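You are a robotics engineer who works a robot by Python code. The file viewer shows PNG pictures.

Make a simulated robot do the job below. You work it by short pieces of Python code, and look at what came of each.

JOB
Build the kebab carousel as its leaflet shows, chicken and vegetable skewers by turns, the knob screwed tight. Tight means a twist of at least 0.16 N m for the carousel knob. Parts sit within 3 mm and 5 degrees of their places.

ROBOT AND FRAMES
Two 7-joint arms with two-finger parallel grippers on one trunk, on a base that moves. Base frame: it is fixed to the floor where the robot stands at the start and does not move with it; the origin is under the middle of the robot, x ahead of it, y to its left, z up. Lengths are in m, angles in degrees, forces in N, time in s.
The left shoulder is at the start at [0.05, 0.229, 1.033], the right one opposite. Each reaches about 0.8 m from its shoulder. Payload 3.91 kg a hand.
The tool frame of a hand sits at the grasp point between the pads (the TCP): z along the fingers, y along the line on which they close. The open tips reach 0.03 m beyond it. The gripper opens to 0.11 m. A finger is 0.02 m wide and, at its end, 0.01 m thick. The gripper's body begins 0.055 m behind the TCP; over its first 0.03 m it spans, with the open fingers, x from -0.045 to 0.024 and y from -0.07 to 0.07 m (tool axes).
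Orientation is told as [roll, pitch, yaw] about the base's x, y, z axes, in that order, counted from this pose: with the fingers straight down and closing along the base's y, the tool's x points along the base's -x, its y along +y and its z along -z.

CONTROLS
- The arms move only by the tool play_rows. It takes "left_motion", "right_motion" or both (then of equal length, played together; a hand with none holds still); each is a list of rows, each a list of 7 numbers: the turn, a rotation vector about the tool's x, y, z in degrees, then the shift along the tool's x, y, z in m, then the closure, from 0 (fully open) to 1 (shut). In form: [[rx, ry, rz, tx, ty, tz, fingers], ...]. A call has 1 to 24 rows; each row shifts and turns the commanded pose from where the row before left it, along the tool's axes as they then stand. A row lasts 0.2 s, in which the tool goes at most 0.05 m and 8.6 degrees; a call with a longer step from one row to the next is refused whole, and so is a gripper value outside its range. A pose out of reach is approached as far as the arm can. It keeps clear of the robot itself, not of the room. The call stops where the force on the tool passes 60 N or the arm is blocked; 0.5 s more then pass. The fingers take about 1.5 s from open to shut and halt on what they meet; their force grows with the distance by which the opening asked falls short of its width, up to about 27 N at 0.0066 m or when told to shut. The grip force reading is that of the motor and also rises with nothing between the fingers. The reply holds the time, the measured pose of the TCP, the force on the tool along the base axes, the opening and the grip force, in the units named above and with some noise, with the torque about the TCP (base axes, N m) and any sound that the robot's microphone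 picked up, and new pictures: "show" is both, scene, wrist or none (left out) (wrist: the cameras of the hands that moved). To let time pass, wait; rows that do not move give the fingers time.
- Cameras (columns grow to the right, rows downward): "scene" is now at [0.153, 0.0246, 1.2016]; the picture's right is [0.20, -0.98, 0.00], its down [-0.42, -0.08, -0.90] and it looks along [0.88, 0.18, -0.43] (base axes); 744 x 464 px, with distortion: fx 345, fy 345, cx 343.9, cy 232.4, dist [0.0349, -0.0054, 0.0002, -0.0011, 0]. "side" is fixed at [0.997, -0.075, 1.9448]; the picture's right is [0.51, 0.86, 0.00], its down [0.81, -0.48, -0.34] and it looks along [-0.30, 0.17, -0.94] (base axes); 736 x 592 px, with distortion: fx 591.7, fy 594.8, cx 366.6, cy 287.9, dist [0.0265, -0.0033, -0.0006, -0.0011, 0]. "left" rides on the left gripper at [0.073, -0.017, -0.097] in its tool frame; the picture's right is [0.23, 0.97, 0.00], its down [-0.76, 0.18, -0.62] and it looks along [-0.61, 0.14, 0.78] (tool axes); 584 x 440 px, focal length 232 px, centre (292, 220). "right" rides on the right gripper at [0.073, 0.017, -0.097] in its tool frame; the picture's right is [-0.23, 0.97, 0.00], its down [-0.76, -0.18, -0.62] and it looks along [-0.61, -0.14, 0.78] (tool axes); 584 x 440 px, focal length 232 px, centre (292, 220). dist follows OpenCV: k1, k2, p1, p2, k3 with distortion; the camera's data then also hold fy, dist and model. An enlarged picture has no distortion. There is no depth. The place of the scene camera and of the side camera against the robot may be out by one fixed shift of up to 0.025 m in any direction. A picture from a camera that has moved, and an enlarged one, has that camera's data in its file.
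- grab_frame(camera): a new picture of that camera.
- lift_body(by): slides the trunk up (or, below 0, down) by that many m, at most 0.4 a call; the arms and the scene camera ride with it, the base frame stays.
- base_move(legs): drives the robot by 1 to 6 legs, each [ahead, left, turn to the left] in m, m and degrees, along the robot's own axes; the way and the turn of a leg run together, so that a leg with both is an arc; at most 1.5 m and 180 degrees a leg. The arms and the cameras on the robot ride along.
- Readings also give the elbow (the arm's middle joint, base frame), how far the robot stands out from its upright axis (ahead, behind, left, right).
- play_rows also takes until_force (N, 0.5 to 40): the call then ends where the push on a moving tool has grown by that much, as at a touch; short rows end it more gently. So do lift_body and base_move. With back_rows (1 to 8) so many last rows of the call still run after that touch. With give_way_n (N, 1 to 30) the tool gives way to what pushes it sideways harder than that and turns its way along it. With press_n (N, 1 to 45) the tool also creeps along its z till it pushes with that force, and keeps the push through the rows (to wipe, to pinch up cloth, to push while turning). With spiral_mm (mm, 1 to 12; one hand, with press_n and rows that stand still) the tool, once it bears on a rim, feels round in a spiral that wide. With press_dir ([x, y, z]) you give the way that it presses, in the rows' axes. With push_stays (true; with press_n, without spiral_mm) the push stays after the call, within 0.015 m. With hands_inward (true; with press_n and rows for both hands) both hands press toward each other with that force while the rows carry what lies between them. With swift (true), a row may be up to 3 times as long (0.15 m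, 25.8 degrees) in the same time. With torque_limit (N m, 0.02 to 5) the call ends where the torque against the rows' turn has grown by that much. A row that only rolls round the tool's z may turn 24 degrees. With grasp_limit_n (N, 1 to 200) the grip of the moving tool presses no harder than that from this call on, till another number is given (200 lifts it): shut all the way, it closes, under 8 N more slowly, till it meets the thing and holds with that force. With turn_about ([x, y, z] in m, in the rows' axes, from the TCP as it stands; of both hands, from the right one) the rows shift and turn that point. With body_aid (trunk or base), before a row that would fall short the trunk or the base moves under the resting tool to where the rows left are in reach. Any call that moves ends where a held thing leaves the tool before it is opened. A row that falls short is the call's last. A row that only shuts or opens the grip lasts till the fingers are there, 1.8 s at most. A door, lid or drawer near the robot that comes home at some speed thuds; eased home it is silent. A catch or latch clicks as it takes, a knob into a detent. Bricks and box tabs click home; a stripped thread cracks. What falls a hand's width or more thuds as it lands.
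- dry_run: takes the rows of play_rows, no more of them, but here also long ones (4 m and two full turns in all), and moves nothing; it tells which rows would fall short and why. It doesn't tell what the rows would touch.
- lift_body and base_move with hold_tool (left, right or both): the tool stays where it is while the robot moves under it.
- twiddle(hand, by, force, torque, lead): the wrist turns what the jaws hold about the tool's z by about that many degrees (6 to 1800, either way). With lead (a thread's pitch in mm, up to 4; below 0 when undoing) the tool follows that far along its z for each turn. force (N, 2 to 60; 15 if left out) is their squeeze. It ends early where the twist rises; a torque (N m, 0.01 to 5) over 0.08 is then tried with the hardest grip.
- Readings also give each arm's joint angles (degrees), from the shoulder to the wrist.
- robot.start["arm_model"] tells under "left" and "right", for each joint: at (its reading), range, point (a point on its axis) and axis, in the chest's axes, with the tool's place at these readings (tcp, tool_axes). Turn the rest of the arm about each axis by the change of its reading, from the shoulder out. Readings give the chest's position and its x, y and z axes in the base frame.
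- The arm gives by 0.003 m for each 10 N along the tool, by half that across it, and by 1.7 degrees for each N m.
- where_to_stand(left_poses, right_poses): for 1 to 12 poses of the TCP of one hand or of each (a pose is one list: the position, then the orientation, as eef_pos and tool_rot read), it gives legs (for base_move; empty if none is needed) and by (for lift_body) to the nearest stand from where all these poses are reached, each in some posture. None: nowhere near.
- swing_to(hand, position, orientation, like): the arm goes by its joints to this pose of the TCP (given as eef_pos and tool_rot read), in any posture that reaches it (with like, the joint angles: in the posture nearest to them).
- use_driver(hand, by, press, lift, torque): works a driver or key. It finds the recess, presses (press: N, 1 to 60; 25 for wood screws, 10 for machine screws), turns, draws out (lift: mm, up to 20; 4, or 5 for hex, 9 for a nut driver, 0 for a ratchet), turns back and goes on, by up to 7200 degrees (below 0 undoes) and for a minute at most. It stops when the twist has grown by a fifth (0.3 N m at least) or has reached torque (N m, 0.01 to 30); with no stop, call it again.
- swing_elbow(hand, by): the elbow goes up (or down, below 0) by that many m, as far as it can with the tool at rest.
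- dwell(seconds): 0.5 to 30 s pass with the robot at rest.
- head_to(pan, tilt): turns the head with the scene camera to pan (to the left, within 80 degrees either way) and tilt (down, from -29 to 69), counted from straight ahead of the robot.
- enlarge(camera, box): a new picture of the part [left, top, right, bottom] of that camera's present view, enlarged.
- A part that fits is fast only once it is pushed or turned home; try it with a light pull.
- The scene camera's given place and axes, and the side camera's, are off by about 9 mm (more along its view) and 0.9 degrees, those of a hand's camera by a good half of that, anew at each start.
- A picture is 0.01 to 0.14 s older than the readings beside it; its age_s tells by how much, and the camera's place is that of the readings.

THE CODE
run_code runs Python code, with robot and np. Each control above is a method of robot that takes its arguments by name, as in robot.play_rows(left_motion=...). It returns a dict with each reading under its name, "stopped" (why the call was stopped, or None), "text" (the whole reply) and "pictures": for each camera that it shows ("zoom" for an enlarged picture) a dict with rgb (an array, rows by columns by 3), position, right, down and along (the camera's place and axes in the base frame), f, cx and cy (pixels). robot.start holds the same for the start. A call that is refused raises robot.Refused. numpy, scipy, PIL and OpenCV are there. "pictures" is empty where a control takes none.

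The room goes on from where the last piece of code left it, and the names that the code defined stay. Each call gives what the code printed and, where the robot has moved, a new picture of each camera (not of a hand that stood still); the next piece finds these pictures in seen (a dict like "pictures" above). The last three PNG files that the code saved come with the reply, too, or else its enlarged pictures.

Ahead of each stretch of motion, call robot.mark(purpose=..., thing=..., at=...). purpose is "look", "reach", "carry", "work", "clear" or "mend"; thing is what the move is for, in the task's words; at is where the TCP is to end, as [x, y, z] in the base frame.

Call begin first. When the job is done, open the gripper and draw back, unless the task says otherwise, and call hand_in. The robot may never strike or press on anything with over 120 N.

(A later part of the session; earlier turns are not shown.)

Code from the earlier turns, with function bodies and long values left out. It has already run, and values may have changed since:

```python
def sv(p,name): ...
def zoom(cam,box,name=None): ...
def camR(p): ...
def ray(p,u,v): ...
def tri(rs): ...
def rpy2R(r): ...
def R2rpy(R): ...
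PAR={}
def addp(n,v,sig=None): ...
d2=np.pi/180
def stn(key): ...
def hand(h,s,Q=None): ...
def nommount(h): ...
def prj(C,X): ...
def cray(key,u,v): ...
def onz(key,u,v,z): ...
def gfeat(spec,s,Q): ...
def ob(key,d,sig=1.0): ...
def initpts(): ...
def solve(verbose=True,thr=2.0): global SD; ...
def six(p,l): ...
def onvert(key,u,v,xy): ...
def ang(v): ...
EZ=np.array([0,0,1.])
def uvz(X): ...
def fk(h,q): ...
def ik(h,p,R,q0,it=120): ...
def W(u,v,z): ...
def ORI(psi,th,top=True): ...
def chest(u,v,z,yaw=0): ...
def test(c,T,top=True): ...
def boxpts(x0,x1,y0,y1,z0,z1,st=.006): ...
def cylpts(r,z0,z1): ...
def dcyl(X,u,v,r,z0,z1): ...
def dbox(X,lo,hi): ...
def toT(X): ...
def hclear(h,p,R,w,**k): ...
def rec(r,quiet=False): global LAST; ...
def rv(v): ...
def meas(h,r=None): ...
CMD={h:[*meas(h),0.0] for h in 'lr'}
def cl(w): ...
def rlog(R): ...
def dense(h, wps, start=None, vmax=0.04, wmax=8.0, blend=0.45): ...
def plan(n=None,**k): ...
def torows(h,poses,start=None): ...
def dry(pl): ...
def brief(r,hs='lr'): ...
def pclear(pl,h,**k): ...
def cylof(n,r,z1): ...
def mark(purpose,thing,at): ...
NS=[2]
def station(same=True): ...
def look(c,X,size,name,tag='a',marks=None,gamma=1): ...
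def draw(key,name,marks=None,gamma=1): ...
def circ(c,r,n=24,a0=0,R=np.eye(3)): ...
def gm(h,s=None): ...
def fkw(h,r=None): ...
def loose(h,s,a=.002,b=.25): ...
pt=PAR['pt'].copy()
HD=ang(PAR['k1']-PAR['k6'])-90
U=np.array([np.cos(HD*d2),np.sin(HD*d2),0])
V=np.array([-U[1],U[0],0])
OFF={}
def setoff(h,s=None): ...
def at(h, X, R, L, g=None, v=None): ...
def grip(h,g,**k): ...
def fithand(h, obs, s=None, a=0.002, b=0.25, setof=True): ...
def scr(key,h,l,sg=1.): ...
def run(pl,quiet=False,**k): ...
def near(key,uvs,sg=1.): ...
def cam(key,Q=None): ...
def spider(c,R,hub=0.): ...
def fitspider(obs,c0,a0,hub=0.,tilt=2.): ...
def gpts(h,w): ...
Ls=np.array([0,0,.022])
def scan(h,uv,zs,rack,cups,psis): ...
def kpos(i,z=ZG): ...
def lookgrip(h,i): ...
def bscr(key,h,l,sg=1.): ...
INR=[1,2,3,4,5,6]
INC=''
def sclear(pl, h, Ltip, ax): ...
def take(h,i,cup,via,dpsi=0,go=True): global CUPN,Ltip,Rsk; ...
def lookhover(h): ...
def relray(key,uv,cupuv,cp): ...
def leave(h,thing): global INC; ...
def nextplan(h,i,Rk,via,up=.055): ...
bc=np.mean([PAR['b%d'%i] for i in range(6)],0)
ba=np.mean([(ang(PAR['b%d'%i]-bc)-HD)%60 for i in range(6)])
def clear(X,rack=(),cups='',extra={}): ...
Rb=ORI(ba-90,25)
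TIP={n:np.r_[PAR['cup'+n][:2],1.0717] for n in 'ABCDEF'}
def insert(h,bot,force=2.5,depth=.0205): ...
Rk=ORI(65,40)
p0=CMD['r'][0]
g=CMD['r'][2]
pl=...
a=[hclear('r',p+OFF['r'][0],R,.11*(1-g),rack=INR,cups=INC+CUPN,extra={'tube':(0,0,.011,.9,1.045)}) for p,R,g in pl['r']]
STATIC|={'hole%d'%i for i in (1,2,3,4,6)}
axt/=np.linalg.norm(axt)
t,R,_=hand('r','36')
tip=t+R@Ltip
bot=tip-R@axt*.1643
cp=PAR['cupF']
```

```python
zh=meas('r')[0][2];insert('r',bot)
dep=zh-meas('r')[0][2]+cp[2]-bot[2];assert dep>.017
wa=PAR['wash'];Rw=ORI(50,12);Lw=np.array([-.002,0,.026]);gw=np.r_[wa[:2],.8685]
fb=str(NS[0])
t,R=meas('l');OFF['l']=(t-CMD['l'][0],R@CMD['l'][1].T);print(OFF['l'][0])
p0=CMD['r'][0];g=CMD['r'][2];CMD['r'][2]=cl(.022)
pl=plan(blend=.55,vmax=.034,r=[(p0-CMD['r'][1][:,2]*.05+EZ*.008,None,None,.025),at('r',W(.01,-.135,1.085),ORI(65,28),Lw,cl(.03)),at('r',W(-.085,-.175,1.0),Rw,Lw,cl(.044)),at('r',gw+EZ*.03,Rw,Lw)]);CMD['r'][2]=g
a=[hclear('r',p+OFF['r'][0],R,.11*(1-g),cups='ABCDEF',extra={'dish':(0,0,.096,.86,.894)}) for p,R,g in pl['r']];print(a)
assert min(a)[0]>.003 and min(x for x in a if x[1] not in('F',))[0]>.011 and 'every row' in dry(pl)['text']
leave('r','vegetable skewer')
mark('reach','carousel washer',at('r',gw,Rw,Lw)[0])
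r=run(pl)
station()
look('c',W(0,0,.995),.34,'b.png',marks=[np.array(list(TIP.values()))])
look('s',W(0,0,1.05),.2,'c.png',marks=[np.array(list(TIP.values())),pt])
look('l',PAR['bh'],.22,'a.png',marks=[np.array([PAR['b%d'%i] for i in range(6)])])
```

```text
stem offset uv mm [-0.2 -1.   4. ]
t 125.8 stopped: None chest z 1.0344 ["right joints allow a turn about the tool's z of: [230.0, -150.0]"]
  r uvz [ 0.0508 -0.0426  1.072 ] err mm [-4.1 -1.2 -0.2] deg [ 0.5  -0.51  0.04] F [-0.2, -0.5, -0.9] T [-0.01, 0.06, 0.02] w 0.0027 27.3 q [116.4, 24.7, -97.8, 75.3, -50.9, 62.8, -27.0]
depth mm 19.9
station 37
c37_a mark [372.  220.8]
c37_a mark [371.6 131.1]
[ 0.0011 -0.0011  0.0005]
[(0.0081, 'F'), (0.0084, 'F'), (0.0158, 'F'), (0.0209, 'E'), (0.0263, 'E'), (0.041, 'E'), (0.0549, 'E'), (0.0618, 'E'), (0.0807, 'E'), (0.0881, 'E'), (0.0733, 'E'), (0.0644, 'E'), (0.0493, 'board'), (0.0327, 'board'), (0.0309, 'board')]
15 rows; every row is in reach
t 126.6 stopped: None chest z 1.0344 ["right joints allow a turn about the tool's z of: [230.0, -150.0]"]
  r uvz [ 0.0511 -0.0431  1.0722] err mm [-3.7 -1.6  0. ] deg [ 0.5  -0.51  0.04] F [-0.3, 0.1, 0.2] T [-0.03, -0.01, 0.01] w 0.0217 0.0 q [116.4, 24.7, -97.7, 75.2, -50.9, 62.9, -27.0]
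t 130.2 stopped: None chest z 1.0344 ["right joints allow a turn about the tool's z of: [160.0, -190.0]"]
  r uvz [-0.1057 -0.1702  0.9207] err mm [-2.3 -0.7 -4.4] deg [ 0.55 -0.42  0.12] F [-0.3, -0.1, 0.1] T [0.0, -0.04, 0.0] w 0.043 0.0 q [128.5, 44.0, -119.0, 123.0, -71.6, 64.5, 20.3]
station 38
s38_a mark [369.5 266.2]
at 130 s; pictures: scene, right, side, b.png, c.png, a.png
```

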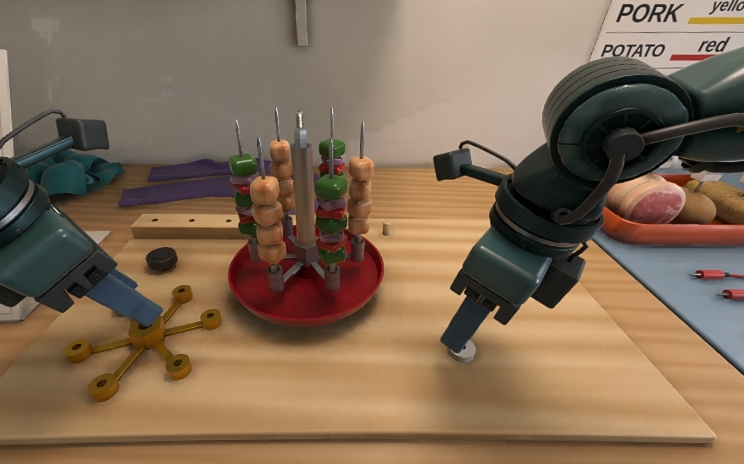

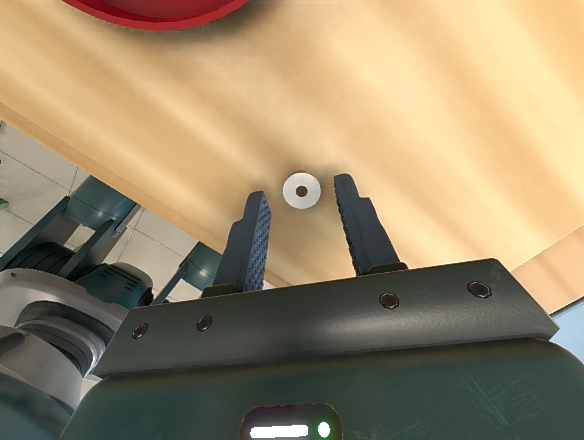

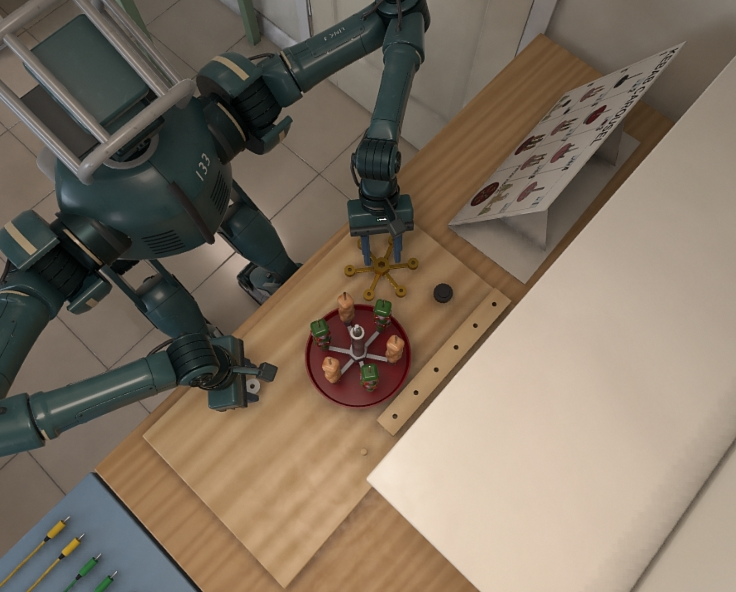

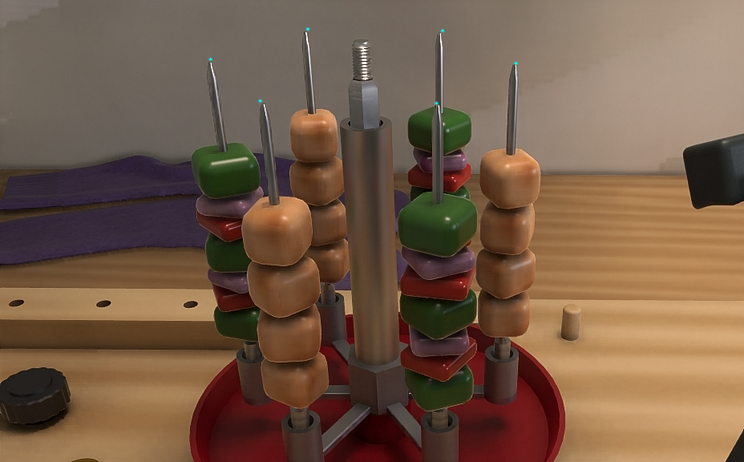

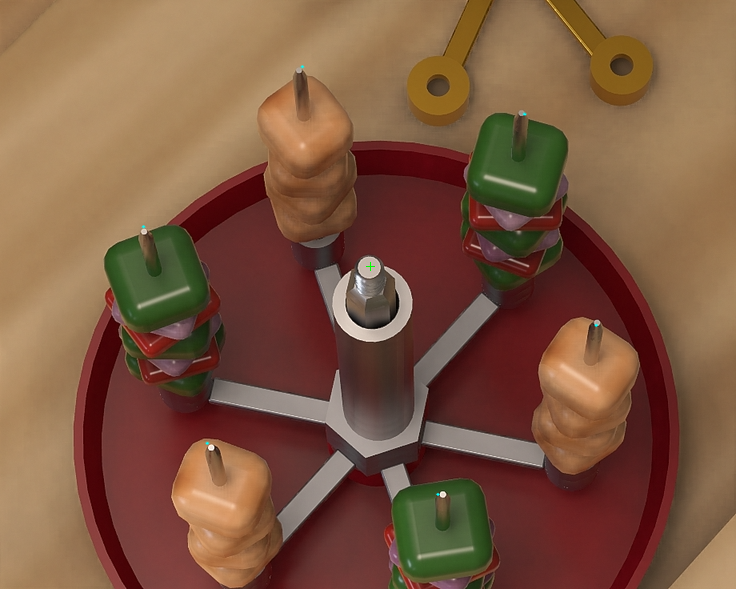

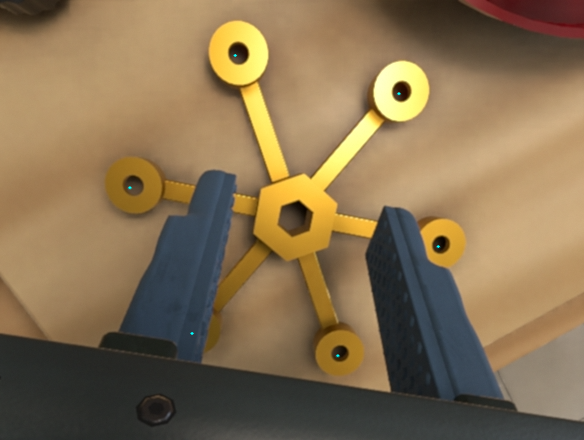

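```python
ct,Rt_=fitspider({'s38_a':[(597.5,323),(521,113.5),(299.5,70),(144,231.5),(211.5,447.5),(443,494)],'c38_a':[(306,31),(211,61.5),(263.5,103),(438,104),(514.5,63.5),(440.5,31)]},W(0,0,1.0717),30)
for n,m in zip('ABCDEF',spider(ct,Rt_)): TIP[n]=m
fithand('l',near('l38_a',[(238.5,53),(402,91),(441.5,243),(341,353),(133.5,185),(296.5,216.5)]))
Lb=np.array([-.003,0,.022]);gb=np.r_[bc[:2],.8787]
mark('reach','carousel brass top spider',at('l',gb,Rb,Lb)[0])
r=run(plan(l=[at('l',gb,Rb,Lb,cl(.04),.016)]))
grip('l',1.0)
assert .026<LAST['left_grip_width']<.031
STATIC-={'bh'}|{'b%d'%i for i in range(6)}
Lsp=Lb+Rb.T@(bc-gb);Rp=rv(EZ*(30.3-ba)*d2)@Rb;HB=bc[2]-.862
wps=[at('l',bc+EZ*.02,Rb,Lsp,None,.008),at('l',W(-.088,.158,1.03+HB),rv(EZ*-8*d2)@Rb,Lsp),at('l',W(-.065,.115,1.10+HB),rv(EZ*-13*d2)@Rb,Lsp),at('l',W(0,0,1.098+HB),Rp,Lsp),at('l',W(0,0,1.084+HB),Rp,Lsp,None,.01)]
pl=plan(l=wps,vmax=.026,blend=.7)
print([clear(circ(p+OFF['l'][0]+R@Lsp-EZ*HB,.073,40),cups='ABCDEF',extra={'dish':(0,0,.096,.86,.894)})[0] for p,R,g in pl['l']])
mark('carry','carousel brass top spider',at('l',W(0,0,1.045+HB),Rp,Lsp)[0])
r=run(pl)
station()
h0=W(0,0,1.084+HB);M=spider(h0,rv(EZ*(HD+30.3)*d2),.0081)
look('l',h0,.24,'a.png',marks=[pt,M])
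look('s',h0+V*.02,.22,'c.png',marks=[gm('l'),M])
look('c',h0,.2,'b.png',marks=[gm('l'),M,pt])
```

```text
spider [ 0.0003 -0.0006  1.0708] angle 30.933487124146815 tilt [-0.1731 -0.0672] res [ 0.1 -0.   1.2 -0.1 -0.1 -0.2 -0.5  0.7 -0.3 -0.3 -0.3  0.4 -0.5 -0.3 -0.9  0.3 -0.6  0.2  0.9 -0.1  0.8 -0.2 -0.4  0.5  0.  -0.  -0.  -0.1 -0. ]
b3 b2 b1 b0 b4 bh fit [-0.6996  1.7332  0.5151] [ 0.0058 -0.0753 -0.0959] res [ 0.3 -0.5 -0.  -0.5 -0.2  0.4 -0.  -0.5  0.2 -0.2 -0.3  1.4]
OFF l [0.4431 0.6078 0.9764] [ 0.0901  0.2375 -0.3063]
t 131.6 stopped: None chest z 1.0344 ["left joints allow a turn about the tool's z of: [190.0, -140.0]"]
  l uvz [-0.0941  0.1667  0.8995] err mm [0.6 1.9 0.6] deg [ 0.21  0.29 -0.02] F [-0.2, -0.1, -0.6] T [0.01, 0.01, 0.0] w 0.0417 0.2 q [122.1, 65.8, -117.8, 130.5, -89.1, 60.2, 23.8]
t 132.4 stopped: None chest z 1.0344 ["left joints allow a turn about the tool's z of: [190.0, -140.0]"]
  l uvz [-0.0935  0.1651  0.9006] err mm [1.6 0.5 1.7] deg [ 0.21  0.29 -0.02] F [-0.6, -0.6, -0.4] T [-0.04, -0.06, -0.04] w 0.0289 26.5 q [122.1, 65.8, -117.7, 130.5, -89.0, 60.3, 23.7]
[0.0003, 0.0031, 0.0095, 0.0153, 0.0159, 0.0332, 0.0394, 0.0388, 0.0381, 0.035, 0.028, 0.03, 0.0217, 0.0256, 0.0247, 0.0191, 0.0268, 0.0266, 0.0228, 0.0182, 0.0153, 0.015]
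t 137.0 stopped: None chest z 1.0344 ["left joints allow a turn about the tool's z of: [170.0, -200.0]"]
  l uvz [-0.0024  0.0033  1.1199] err mm [ 2.  -1.4 -1. ] deg [ 0.22  0.11 -0.02] F [0.1, 0.5, -1.6] T [0.03, 0.02, -0.03] w 0.0289 27.3 q [129.1, 25.0, -99.5, 80.7, -55.4, 78.2, -2.6]
station 39
l39_a mark [289.1 215.1]
c39_a mark [376.4 296.6]
at 137 s; pictures: scene, left, side, a.png, c.png, b.png
```

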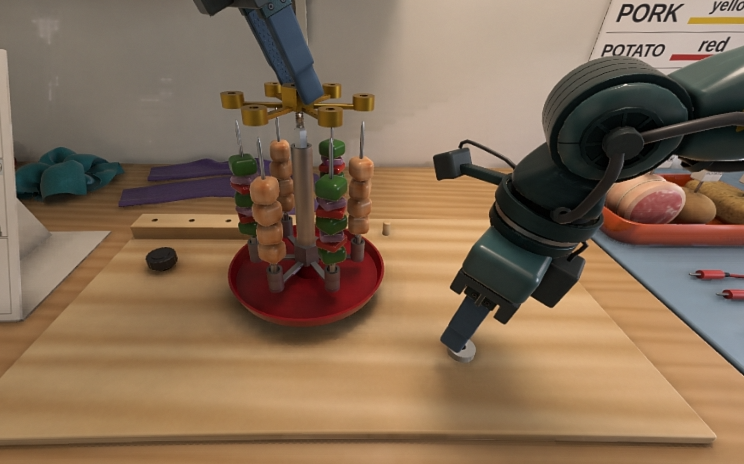

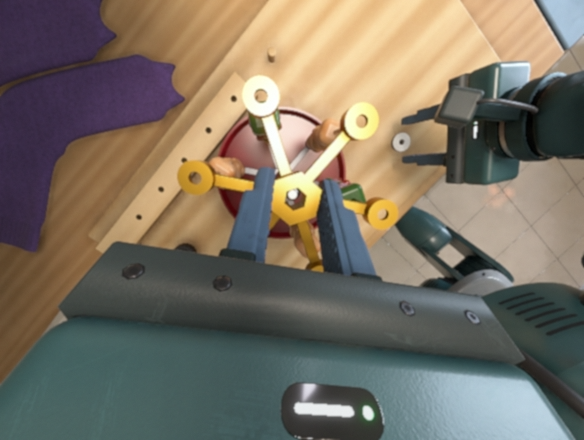

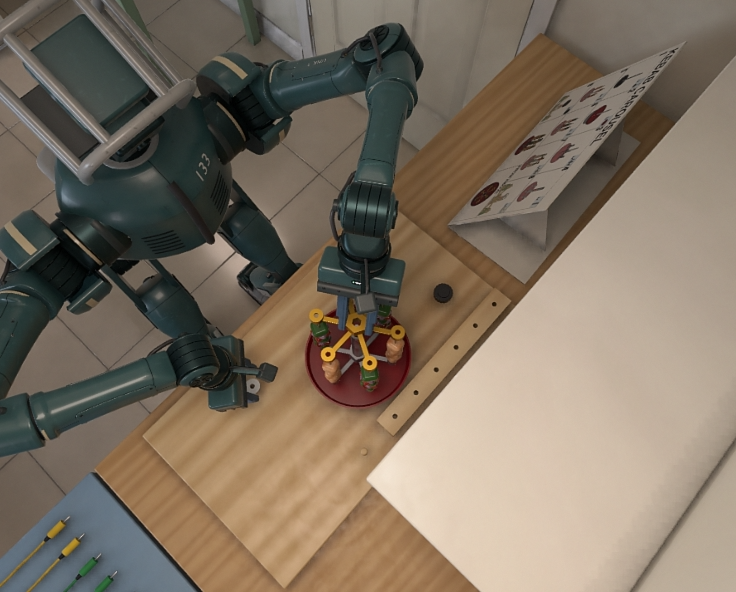

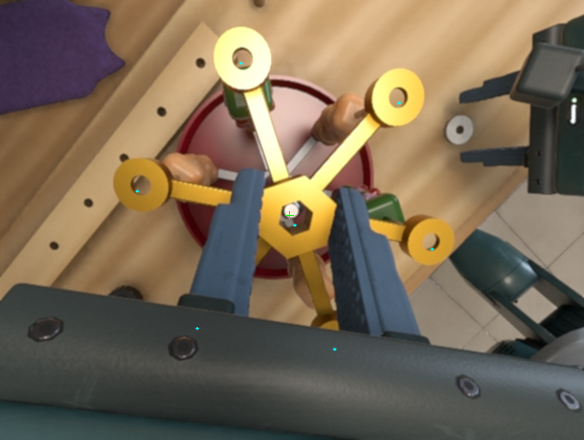

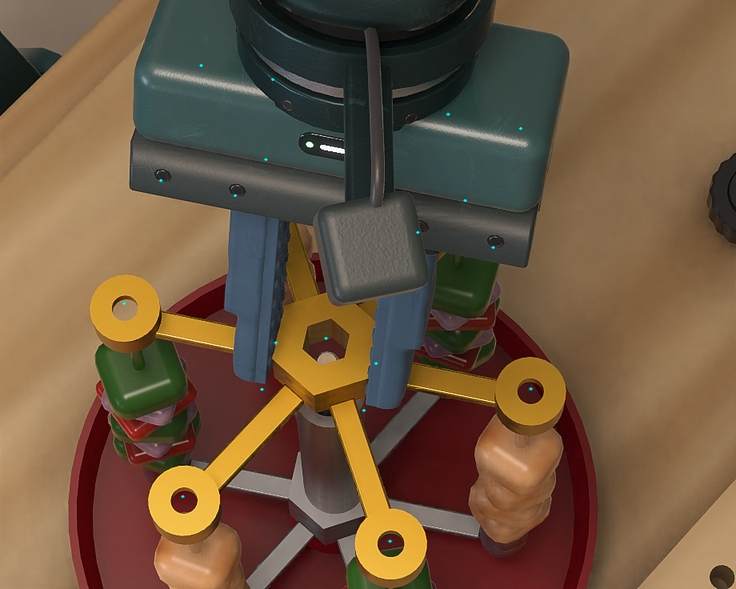

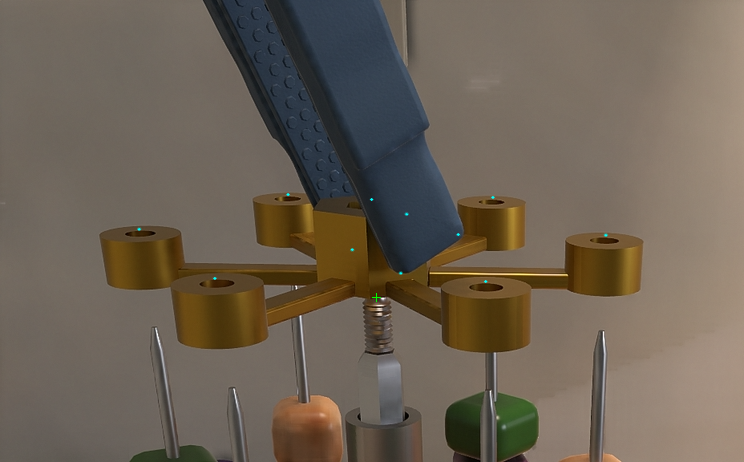

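```python
c,Rs=fitspider({'s39_a':[(125,308),(184,500),(390.5,544),(531,391.5),(326,342.5)],'c39_a':[(140.5,234),(216.5,283),(486,287),(604,240.5),(491.5,201.5),(287.5,199)]},h0,30,.0081)
fithand('l',scr('s39_a','l',[(495,241.5),None,(237,189.5),(162.5,174.5)])+near('l39_a',[(291.5,210.5),(459,130),(200.5,63),(161.5,111.5),(124,158),(88.5,202.5),(53.5,245.5)])+[('l39_a',spider(c,Rs)[i],uv,1) for i,uv in ((0,(142,185)),(5,(242,58)),(4,(396,96.5)),(3,(430.5,241.5)))])
t,R,_=hand('l','39');Lsp=R.T@(c-t);Rsp=R.T@Rs
assert np.linalg.norm(c-h0)<.004
Rp=rv(EZ*(HD+30.4)*d2)@Rsp.T;print(rlog(Rp@R.T)/d2)
r=run(plan(l=[at('l',W(0,0,1.076+HB),Rp,Lsp,None,.005),at('l',W(0,0,1.041+HB),Rp,Lsp,None,.004)],blend=0),until_force=6,give_way_n=2)
station()
h0=W(0,0,1.045+HB);M=spider(h0,rv(EZ*(HD+30.3)*d2),.0081)
look('l',h0,.24,'a.png',marks=[pt,M])
look('s',h0+V*.02,.22,'c.png',marks=[gm('l'),M])
look('c',h0,.2,'b.png',marks=[gm('l'),M,pt])
```

```text
spider [ 0.0007 -0.0001  1.0945] angle 30.46409948844693 tilt [0.1228 0.1018] res [ 0.3 -1.1  0.4 -0.3  0.9 -0.4  0.6 -0.4  0.9 -1.4  0.1 -0.4  0.5  0.4  0.6  0.1  1.4 -0.   1.   0.6  0.8 -0.   0.   0.  -0.1  0.1  0.1]
pt wash hole6 hole5 hole4 hole3 hole2 fit [-0.8641  1.4749  1.4164] [0.2032 0.1624 0.0497] res [ 0.6 -0.7  0.3 -0.3  0.3 -0.1 -0.7  0.5  0.2 -0.9 -0.6  0.2 -0.2  0.4  0.3  0.2  0.2  0.1  0.9 -0.5 -2.1 -0.2 -0.4  0.4  1.4  1.  -0.3  0.4]
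OFF l [1.1492 0.0392 0.3861] [0.4259 0.2775 0.0274]
[-0.1224 -0.1022 -0.0641]
t 139.9 stopped: stopped in row 11 (left hand): the force on the tool changed by as much as was asked; the commanded pose now lies on the row's line, as far along as the tool got chest z 1.0344 ["left joints allow a turn about the tool's z of: [170.0, -200.0]", "stopped in row 11 (left hand): the force on the tool changed by as much as was asked; the commanded pose now lies on the row's line, as far along as the tool got"]
  l uvz [-0.0024  0.0062  1.0833] err mm [1.9 1.4 3.9] deg [ 0.14 -0.    0.24] F [0.3, 0.5, -0.1] T [0.03, 0.01, 0.03] w 0.0289 27.0 q [126.4, 27.4, -100.6, 86.8, -58.3, 73.3, -0.5]
station 40
l40_a mark [299.2 230. ]
c40_a mark [367.9 145.9]
at 140 s; pictures: scene, left, side, a.png, c.png, b.png
```

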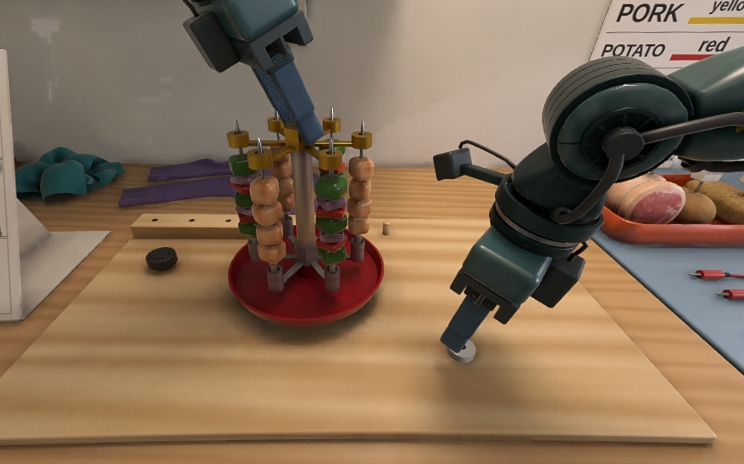

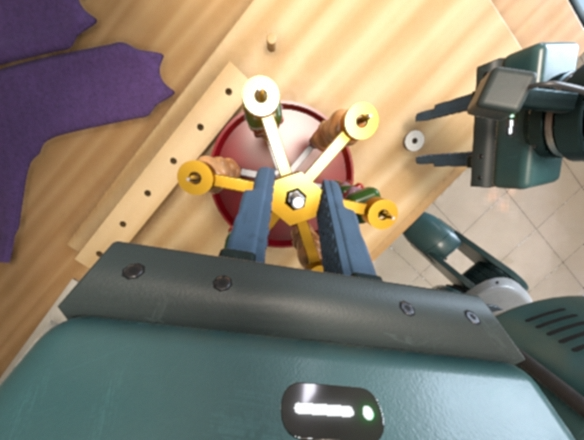

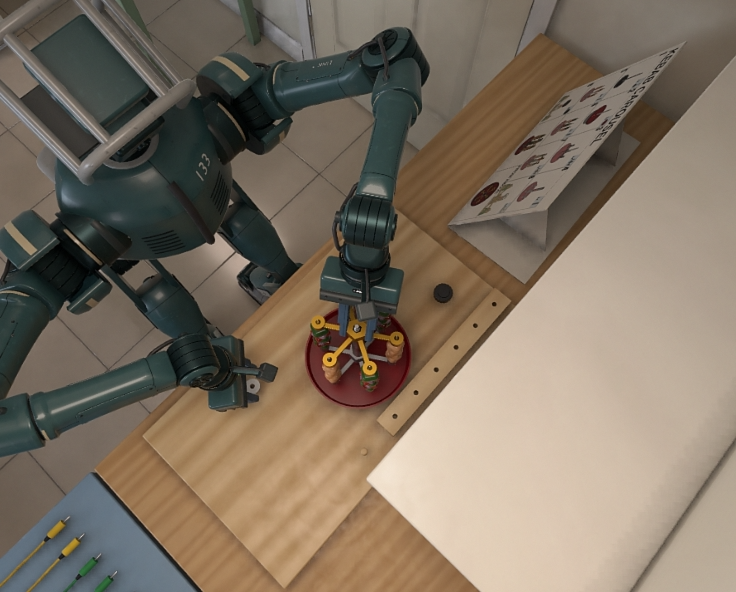

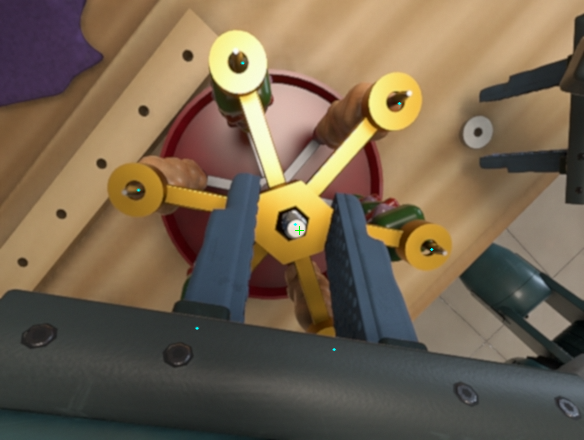

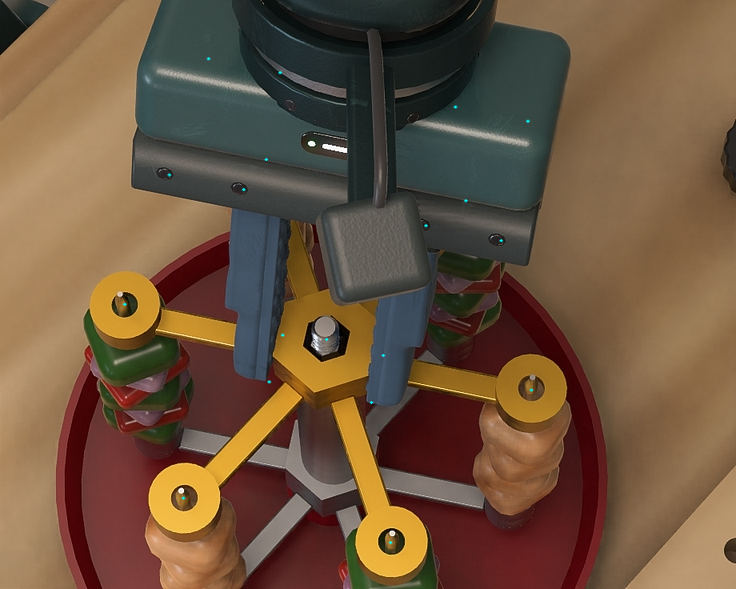

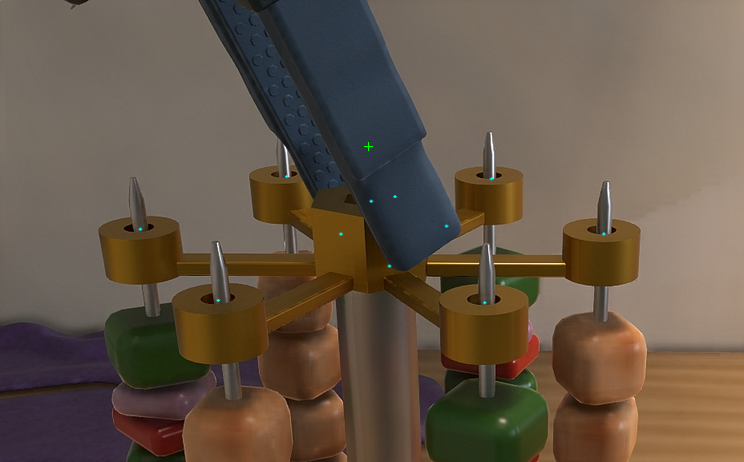

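```python
kn=PAR['knob'];Rn=ORI(-45,0);Ln=np.array([0,0,.03]);gn=np.r_[kn[:2],.8675]
p0=CMD['l'][0];g=CMD['l'][2];CMD['l'][2]=cl(.042)
pl=plan(blend=.55,vmax=.034,l=[(p0+EZ*.05+V*.008,None,None,.025),at('l',W(0,.15,1.09),ORI(-50,10),Ln,cl(.05)),at('l',W(.03,.2,1.01),Rn,Ln,cl(.054)),at('l',gn+EZ*.035,Rn,Ln)]);CMD['l'][2]=g
a=[hclear('l',p+OFF['l'][0],R,.11*(1-g),cups='ABCDEF',extra={'dish':(0,0,.096,.86,.894)}) for p,R,g in pl['l']];print(a)
assert min(a)[0]>.008 and 'every row' in dry(pl)['text']
mark('clear','carousel brass top spider',p0+EZ*.05);grip('l',cl(.042))
mark('reach','carousel knob',at('l',gn,Rn,Ln)[0])
r=run(pl)
station()
look('c',W(0,0,1.055),.17,'d.png',tag='b')
look('r',wa,.12,'a.png',marks=[wa])
look('s',meas('r')[0],.2,'c.png',marks=[gm('r')])
look('c',meas('r')[0]+EZ*.01,.27,'b.png',marks=[gm('r'),wa])
```

```text
[(0.0127, 'post'), (0.0115, 'post'), (0.0153, 'post'), (0.0262, 'post'), (0.032, 'B'), (0.0302, 'B'), (0.0462, 'B'), (0.0623, 'B'), (0.0622, 'shelf'), (0.0593, 'shelf'), (0.0561, 'leaf'), (0.0539, 'leaf'), (0.0531, 'B'), (0.0426, 'board'), (0.0403, 'board')]
15 rows; every row is in reach
t 140.4 stopped: None chest z 1.0344 ["left joints allow a turn about the tool's z of: [170.0, -200.0]"]
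  l uvz [-0.0024  0.0062  1.0833] err mm [1.1 0.  0.4] deg [ 0.14 -0.    0.24] F [-0.2, 1.1, 0.0] T [0.02, 0.01, 0.01] w 0.0416 0.0 q [126.4, 27.4, -100.6, 86.8, -58.3, 73.3, -0.5]
t 143.9 stopped: None chest z 1.034 ["left joints allow a turn about the tool's z of: [160.0, -190.0]"]
  l uvz [0.0325 0.1988 0.9336] err mm [ 0.3 -0.7  1.5] deg [ 0.33 -0.12  0.13] F [-0.4, 0.0, -0.3] T [-0.02, -0.03, 0.02] w 0.0547 0.0 q [117.1, 38.6, -115.7, 82.9, -68.2, 84.8, -6.1]
station 41
r41_a mark [294.6 221.9]
c41_a mark [339.5 348.6]
at 144 s; pictures: scene, left, side, a.png, c.png, b.png
```

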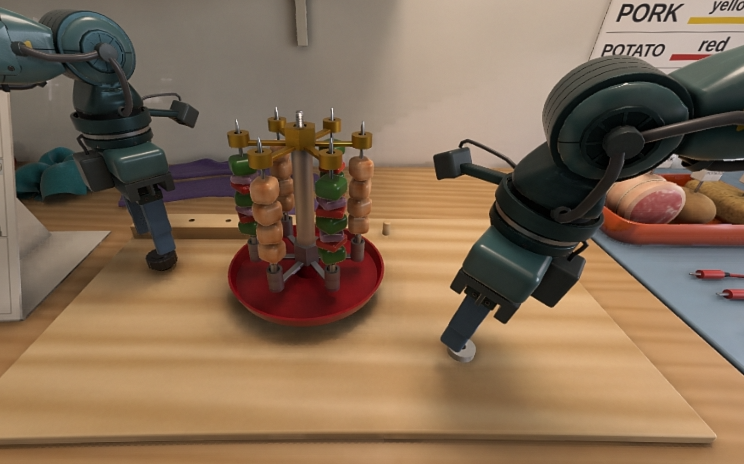

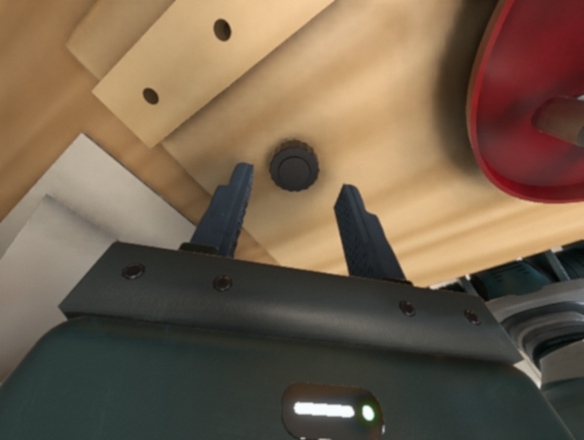

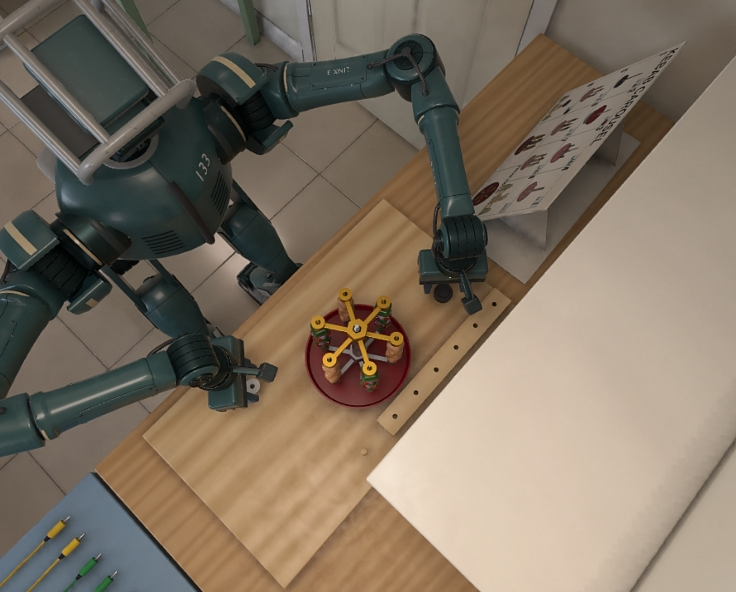

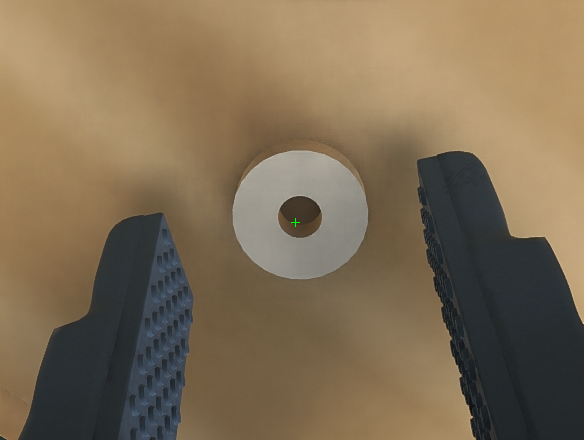

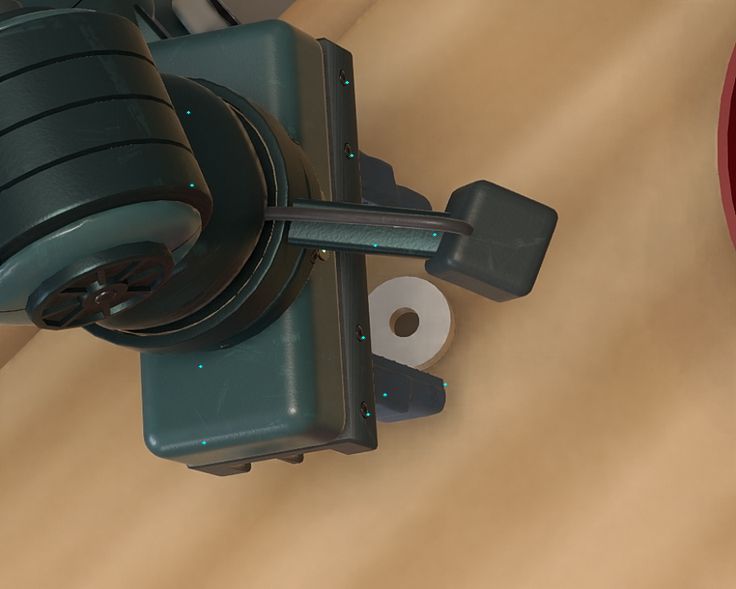

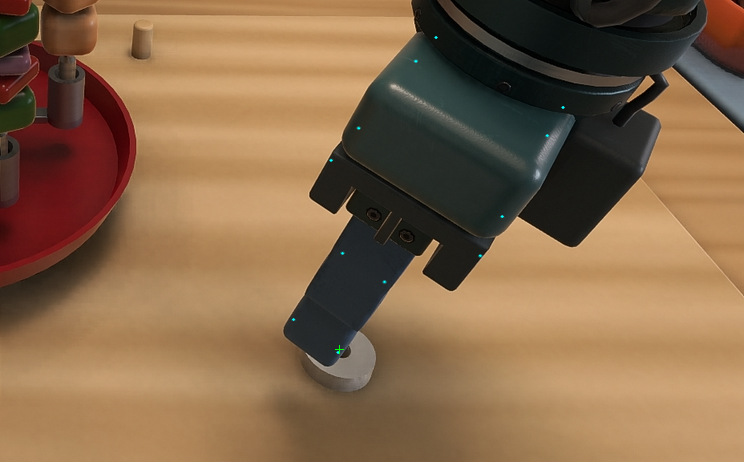

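View /workdir/runs/start0/d.png

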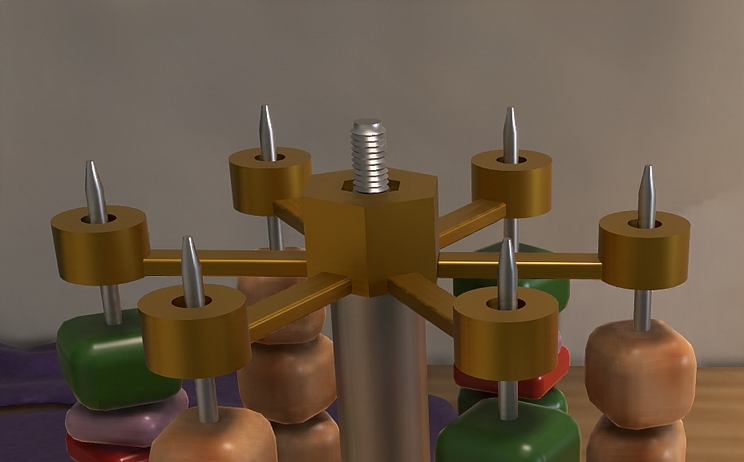

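```python
print('brass hub top',onvert('c41_b',371,184,pt))
fithand('r',scr('s41_a','r',[(343.5,77.5),(348,150.5),(360,333),(365,410)])+near('r41_a',[(300,216.5)]))
Lw=np.array([-.003,0,.026]);gw=np.r_[wa[:2],.869]
mark('reach','carousel washer',at('r',gw,Rw,Lw)[0])
r=run(plan(r=[at('r',gw,Rw,Lw,cl(.038),.006)],blend=0),until_force=4)
grip('r',1.0)
assert .025<LAST['right_grip_width']<.03
station()
look('r',wa,.08,'d.png',marks=[wa])
STATIC.discard('wash')
Lwt=Lw+Rw.T@(wa-gw);WT=.0078
w1=at('r',wa+EZ*.02,Rw,Lwt,None,.008)
OFF['r']=(np.array([-.0042,-.0015,-.0015]),OFF['r'][1])
wps=[w1,at('r',W(-.10,-.155,1.05),Rw,Lwt),at('r',W(-.06,-.10,1.115),Rw,Lwt),at('r',W(0,0,1.105),Rw,Lwt),at('r',W(0,0,1.085+WT),Rw,Lwt,None,.01)]
pl=plan(r=wps,vmax=.028,blend=.7)
a=[hclear('r',p+OFF['r'][0],R,.028,cups='ABCDEF',extra={'top':(0,0,.073,1.04,1.058)}) for p,R,g in pl['r']];print(a)
assert min(a[3:])[0]>.008 and 'every row' in dry(pl)['text']
mark('carry','carousel washer',at('r',W(0,0,1.066+WT),Rw,Lwt)[0])
r=run(pl)
station()
h0=W(0,0,1.085+WT)
look('r',h0,.08,'a.png',marks=[pt,h0])
look('s',meas('r')[0],.2,'c.png',marks=[gm('r'),circ(h0,.014)])
look('c',h0,.15,'b.png',marks=[gm('r'),circ(h0,.014),pt])
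```

```text
brass hub top [0.7637 0.0344 1.0658]
wash fit [-1.3142 -0.1094  0.8361] [0.0141 0.0661 0.0479] res [ 0.   0.2  0.2  0.2 -0.1 -0.1 -0.2 -0.4 -0.1  0.1]
OFF r [-3.1008 -0.5699 -3.1016] [ 0.5615 -0.354   0.1663]
t 145.5 stopped: None chest z 1.034 ["right joints allow a turn about the tool's z of: [160.0, -190.0]"]
  r uvz [-0.1062 -0.1688  0.8939] err mm [-1.5  1.  -4.3] deg [ 0.56 -0.35  0.37] F [0.8, 0.2, -0.2] T [0.01, 0.01, -0.01] w 0.037 0.2 q [125.5, 43.5, -120.9, 124.1, -76.0, 61.5, 22.4]
t 146.3 stopped: None chest z 1.034 ["right joints allow a turn about the tool's z of: [160.0, -190.0]"]
  r uvz [-0.1062 -0.1688  0.8939] err mm [-1.5  1.  -4.3] deg [ 0.56 -0.35  0.37] F [0.1, 0.6, -0.1] T [-0.01, -0.01, 0.02] w 0.0259 27.0 q [125.5, 43.5, -120.9, 124.1, -76.0, 61.5, 22.4]
station 42
r42_a mark [293.4 221. ]
[(0.0035, 'board'), (0.0062, 'board'), (0.0127, 'board'), (0.023, 'board'), (0.042, 'board'), (0.0458, 'top'), (0.0557, 'top'), (0.075, 'top'), (0.0956, 'E'), (0.0907, 'D'), (0.0805, 'top'), (0.0657, 'top'), (0.0583, 'top'), (0.0501, 'D'), (0.0387, 'D'), (0.0315, 'D'), (0.0264, 'post'), (0.0194, 'post'), (0.0133, 'post'), (0.0106, 'post'), (0.0104, 'post')]
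21 rows; every row is in reach
t 150.9 stopped: None chest z 1.0345 ["right joints allow a turn about the tool's z of: [180.0, -180.0]"]
  r uvz [-0.0022 -0.0042  1.1188] err mm [-4.1 -3.9 -0.7] deg [ 0.52 -0.44  0.35] F [0.2, -0.3, -0.6] T [0.02, 0.01, -0.01] w 0.0259 26.9 q [130.9, 3.9, -104.5, 60.9, -50.3, 89.0, 5.2]
station 43
r43_a mark [296.8 189.2]
r43_a mark [294.8 222.9]
c43_a mark [376.5 302. ]
at 151 s; pictures: scene, right, side, a.png, c.png, b.png
```

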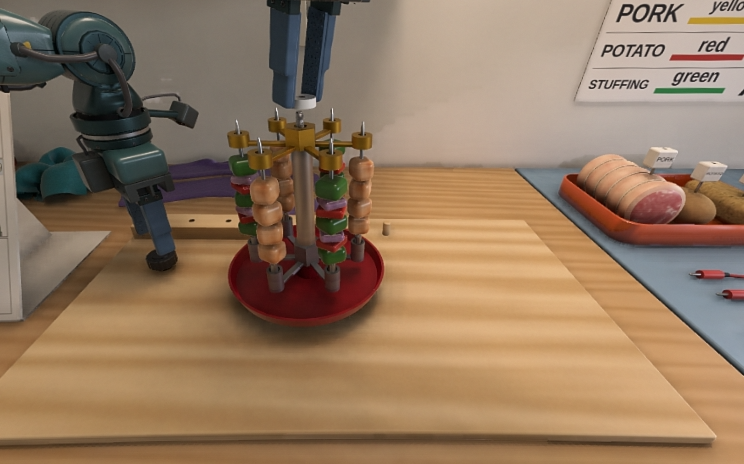

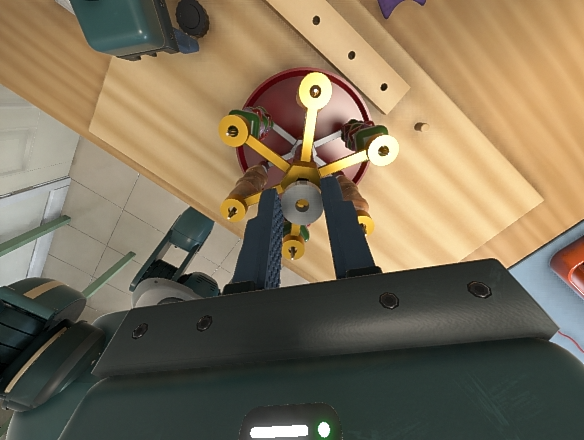

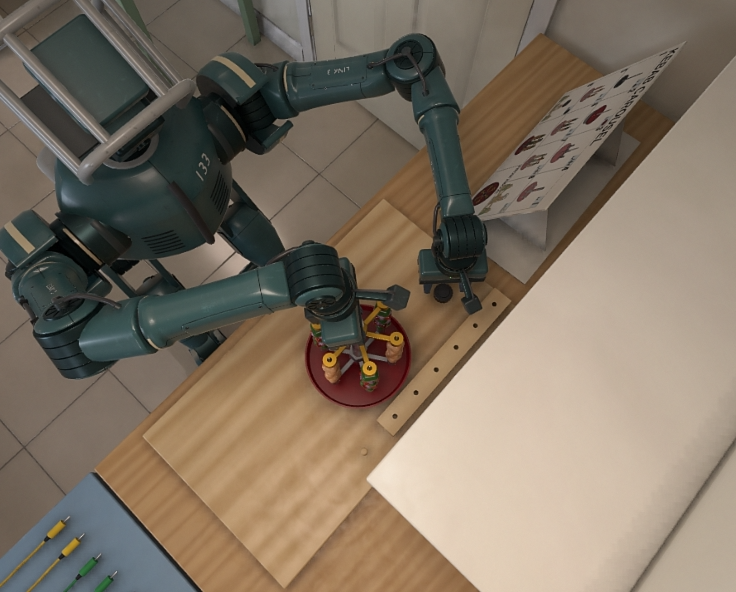

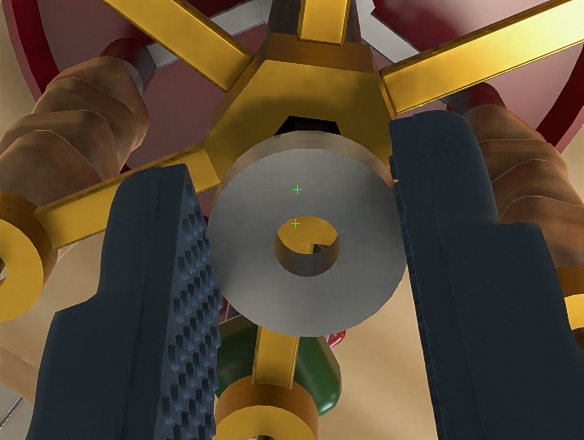

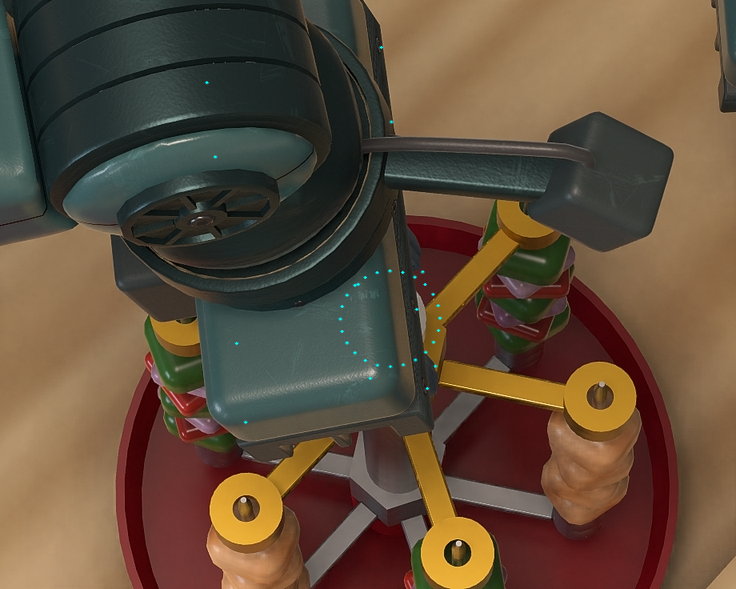

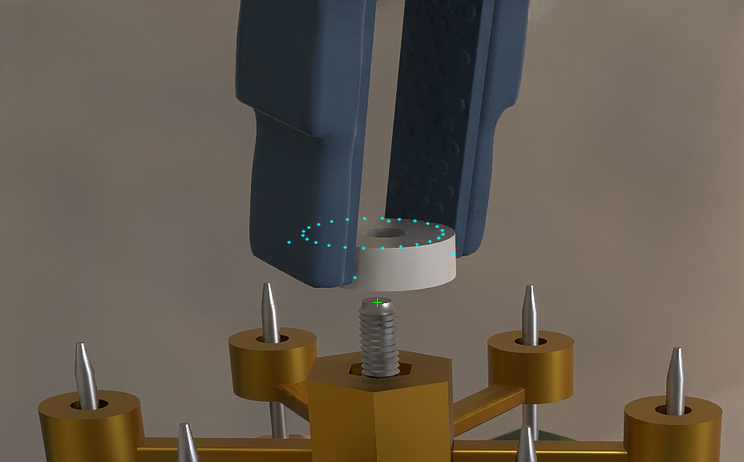

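```python
cb,Rsb=fitspider({'s43_a':[(246,509),(458,552.5),(600,396)],'c43_a':[(88.5,405),(272,339),(531,341),(673.5,410)],'c41_b':[(98,220),(192.5,302),(506.5,305),(644.5,224),(511.5,159),(269.5,156.5)]},W(0,0,1.0577),30,.0081)
MB=spider(cb,Rsb,.0081)
look('r',cb,.24,'a.png',tag='b',marks=[MB])
```

```text
spider [ 0.0002 -0.      1.0573] angle 30.665959189607918 tilt [-0.0084 -0.0035] res [ 0.6 -0.9  0.3 -0.2  0.9 -0.3 -0.1  0.3 -0.1 -0.4 -0.1  0.   0.5  0.2  0.  -0.8 -0.5  0.6  0.3 -0.2  1.2 -0.2  0.4  0.4  0.1  0.6  0.   0.  -0.
 -0.  -0. ]
at 151 s; pictures: a.png
```

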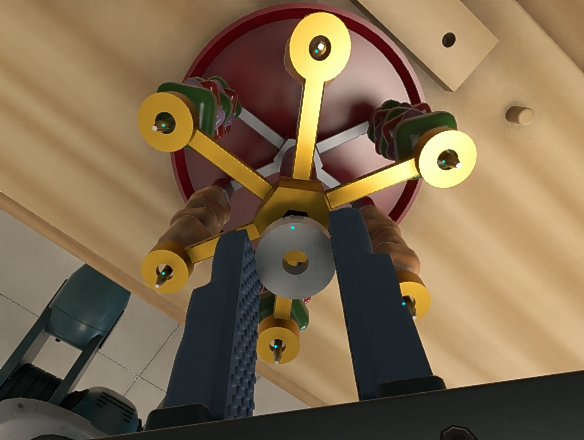

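```python
fithand('r',[('r43_b',MB[i],uv,1) for i,uv in ((0,(320,48)),(1,(165,123.5)),(2,(164,272)),(3,(278,346)),(5,(447.5,159)))]+near('r43_b',[(449,40)])+[('c43_a',('r','pad',-1,-1),(354,283),3),('c43_a',('r','pad',-1,1),(456,258),3)])
wt,e=tri([cray('r43_a',307,246),relray('c43_a',(385,233),(376,301),pt)]);print(uvz(wt),e)
t,R,_=hand('r','43');Lwt=R.T@(wt-t);print(Lwt)
assert np.linalg.norm(wt-h0)<.006 and max(e)<.0006
r=run(plan(r=[at('r',W(0,0,1.0815+WT),R,Lwt,None,.004),at('r',W(0,0,1.063+WT),R,Lwt,None,.004)],blend=0),until_force=3)
station()
h0=W(0,0,1.066+WT)
look('r',h0,.08,'a.png',marks=[pt,h0])
look('c',h0,.15,'b.png',marks=[circ(h0,.014),pt])
```

```text
hole6 fit [-1.1113 -0.1905 -0.9281] [ 0.1734  0.217  -0.0164] res [-0.7 -0.1 -0.  -0.7  0.7 -0.2 -0.6 -0.2 -0.2  0.5 -0.7 -0.1 -0.5  0.1 -1.6  0.6]
OFF r [-5.1868 -4.0843 -1.6511] [ 0.6975 -0.2267  0.3273]
[-0.0025 -0.0029  1.093 ] [np.float64(6.423138912920419e-05), np.float64(6.423138912920408e-05)]
[-0.0038 -0.0001  0.0246]
t 152.2 stopped: stopped in row 4 (right hand): the force on the tool changed by as much as was asked; the commanded pose now lies on the row's line, as far along as the tool got chest z 1.0345 ["right joints allow a turn about the tool's z of: [180.0, -180.0]", "stopped in row 4 (right hand): the force on the tool changed by as much as was asked; the commanded pose now lies on the row's line, as far along as the tool got"]
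  r uvz [ 0.0005 -0.0005  1.1113] err mm [-4.1 -3.  14. ] deg [ 0.43 -0.4   0.35] F [0.4, -1.0, -0.7] T [-0.04, -0.03, -0.03] w 0.0259 26.8 q [130.1, 3.4, -104.7, 60.7, -50.8, 88.4, 5.3]
station 44
r44_a mark [295.2 236.6]
r44_a mark [295.7 221.6]
c44_a mark [372.2 203.5]
at 152 s; pictures: scene, right, side, a.png, b.png
```

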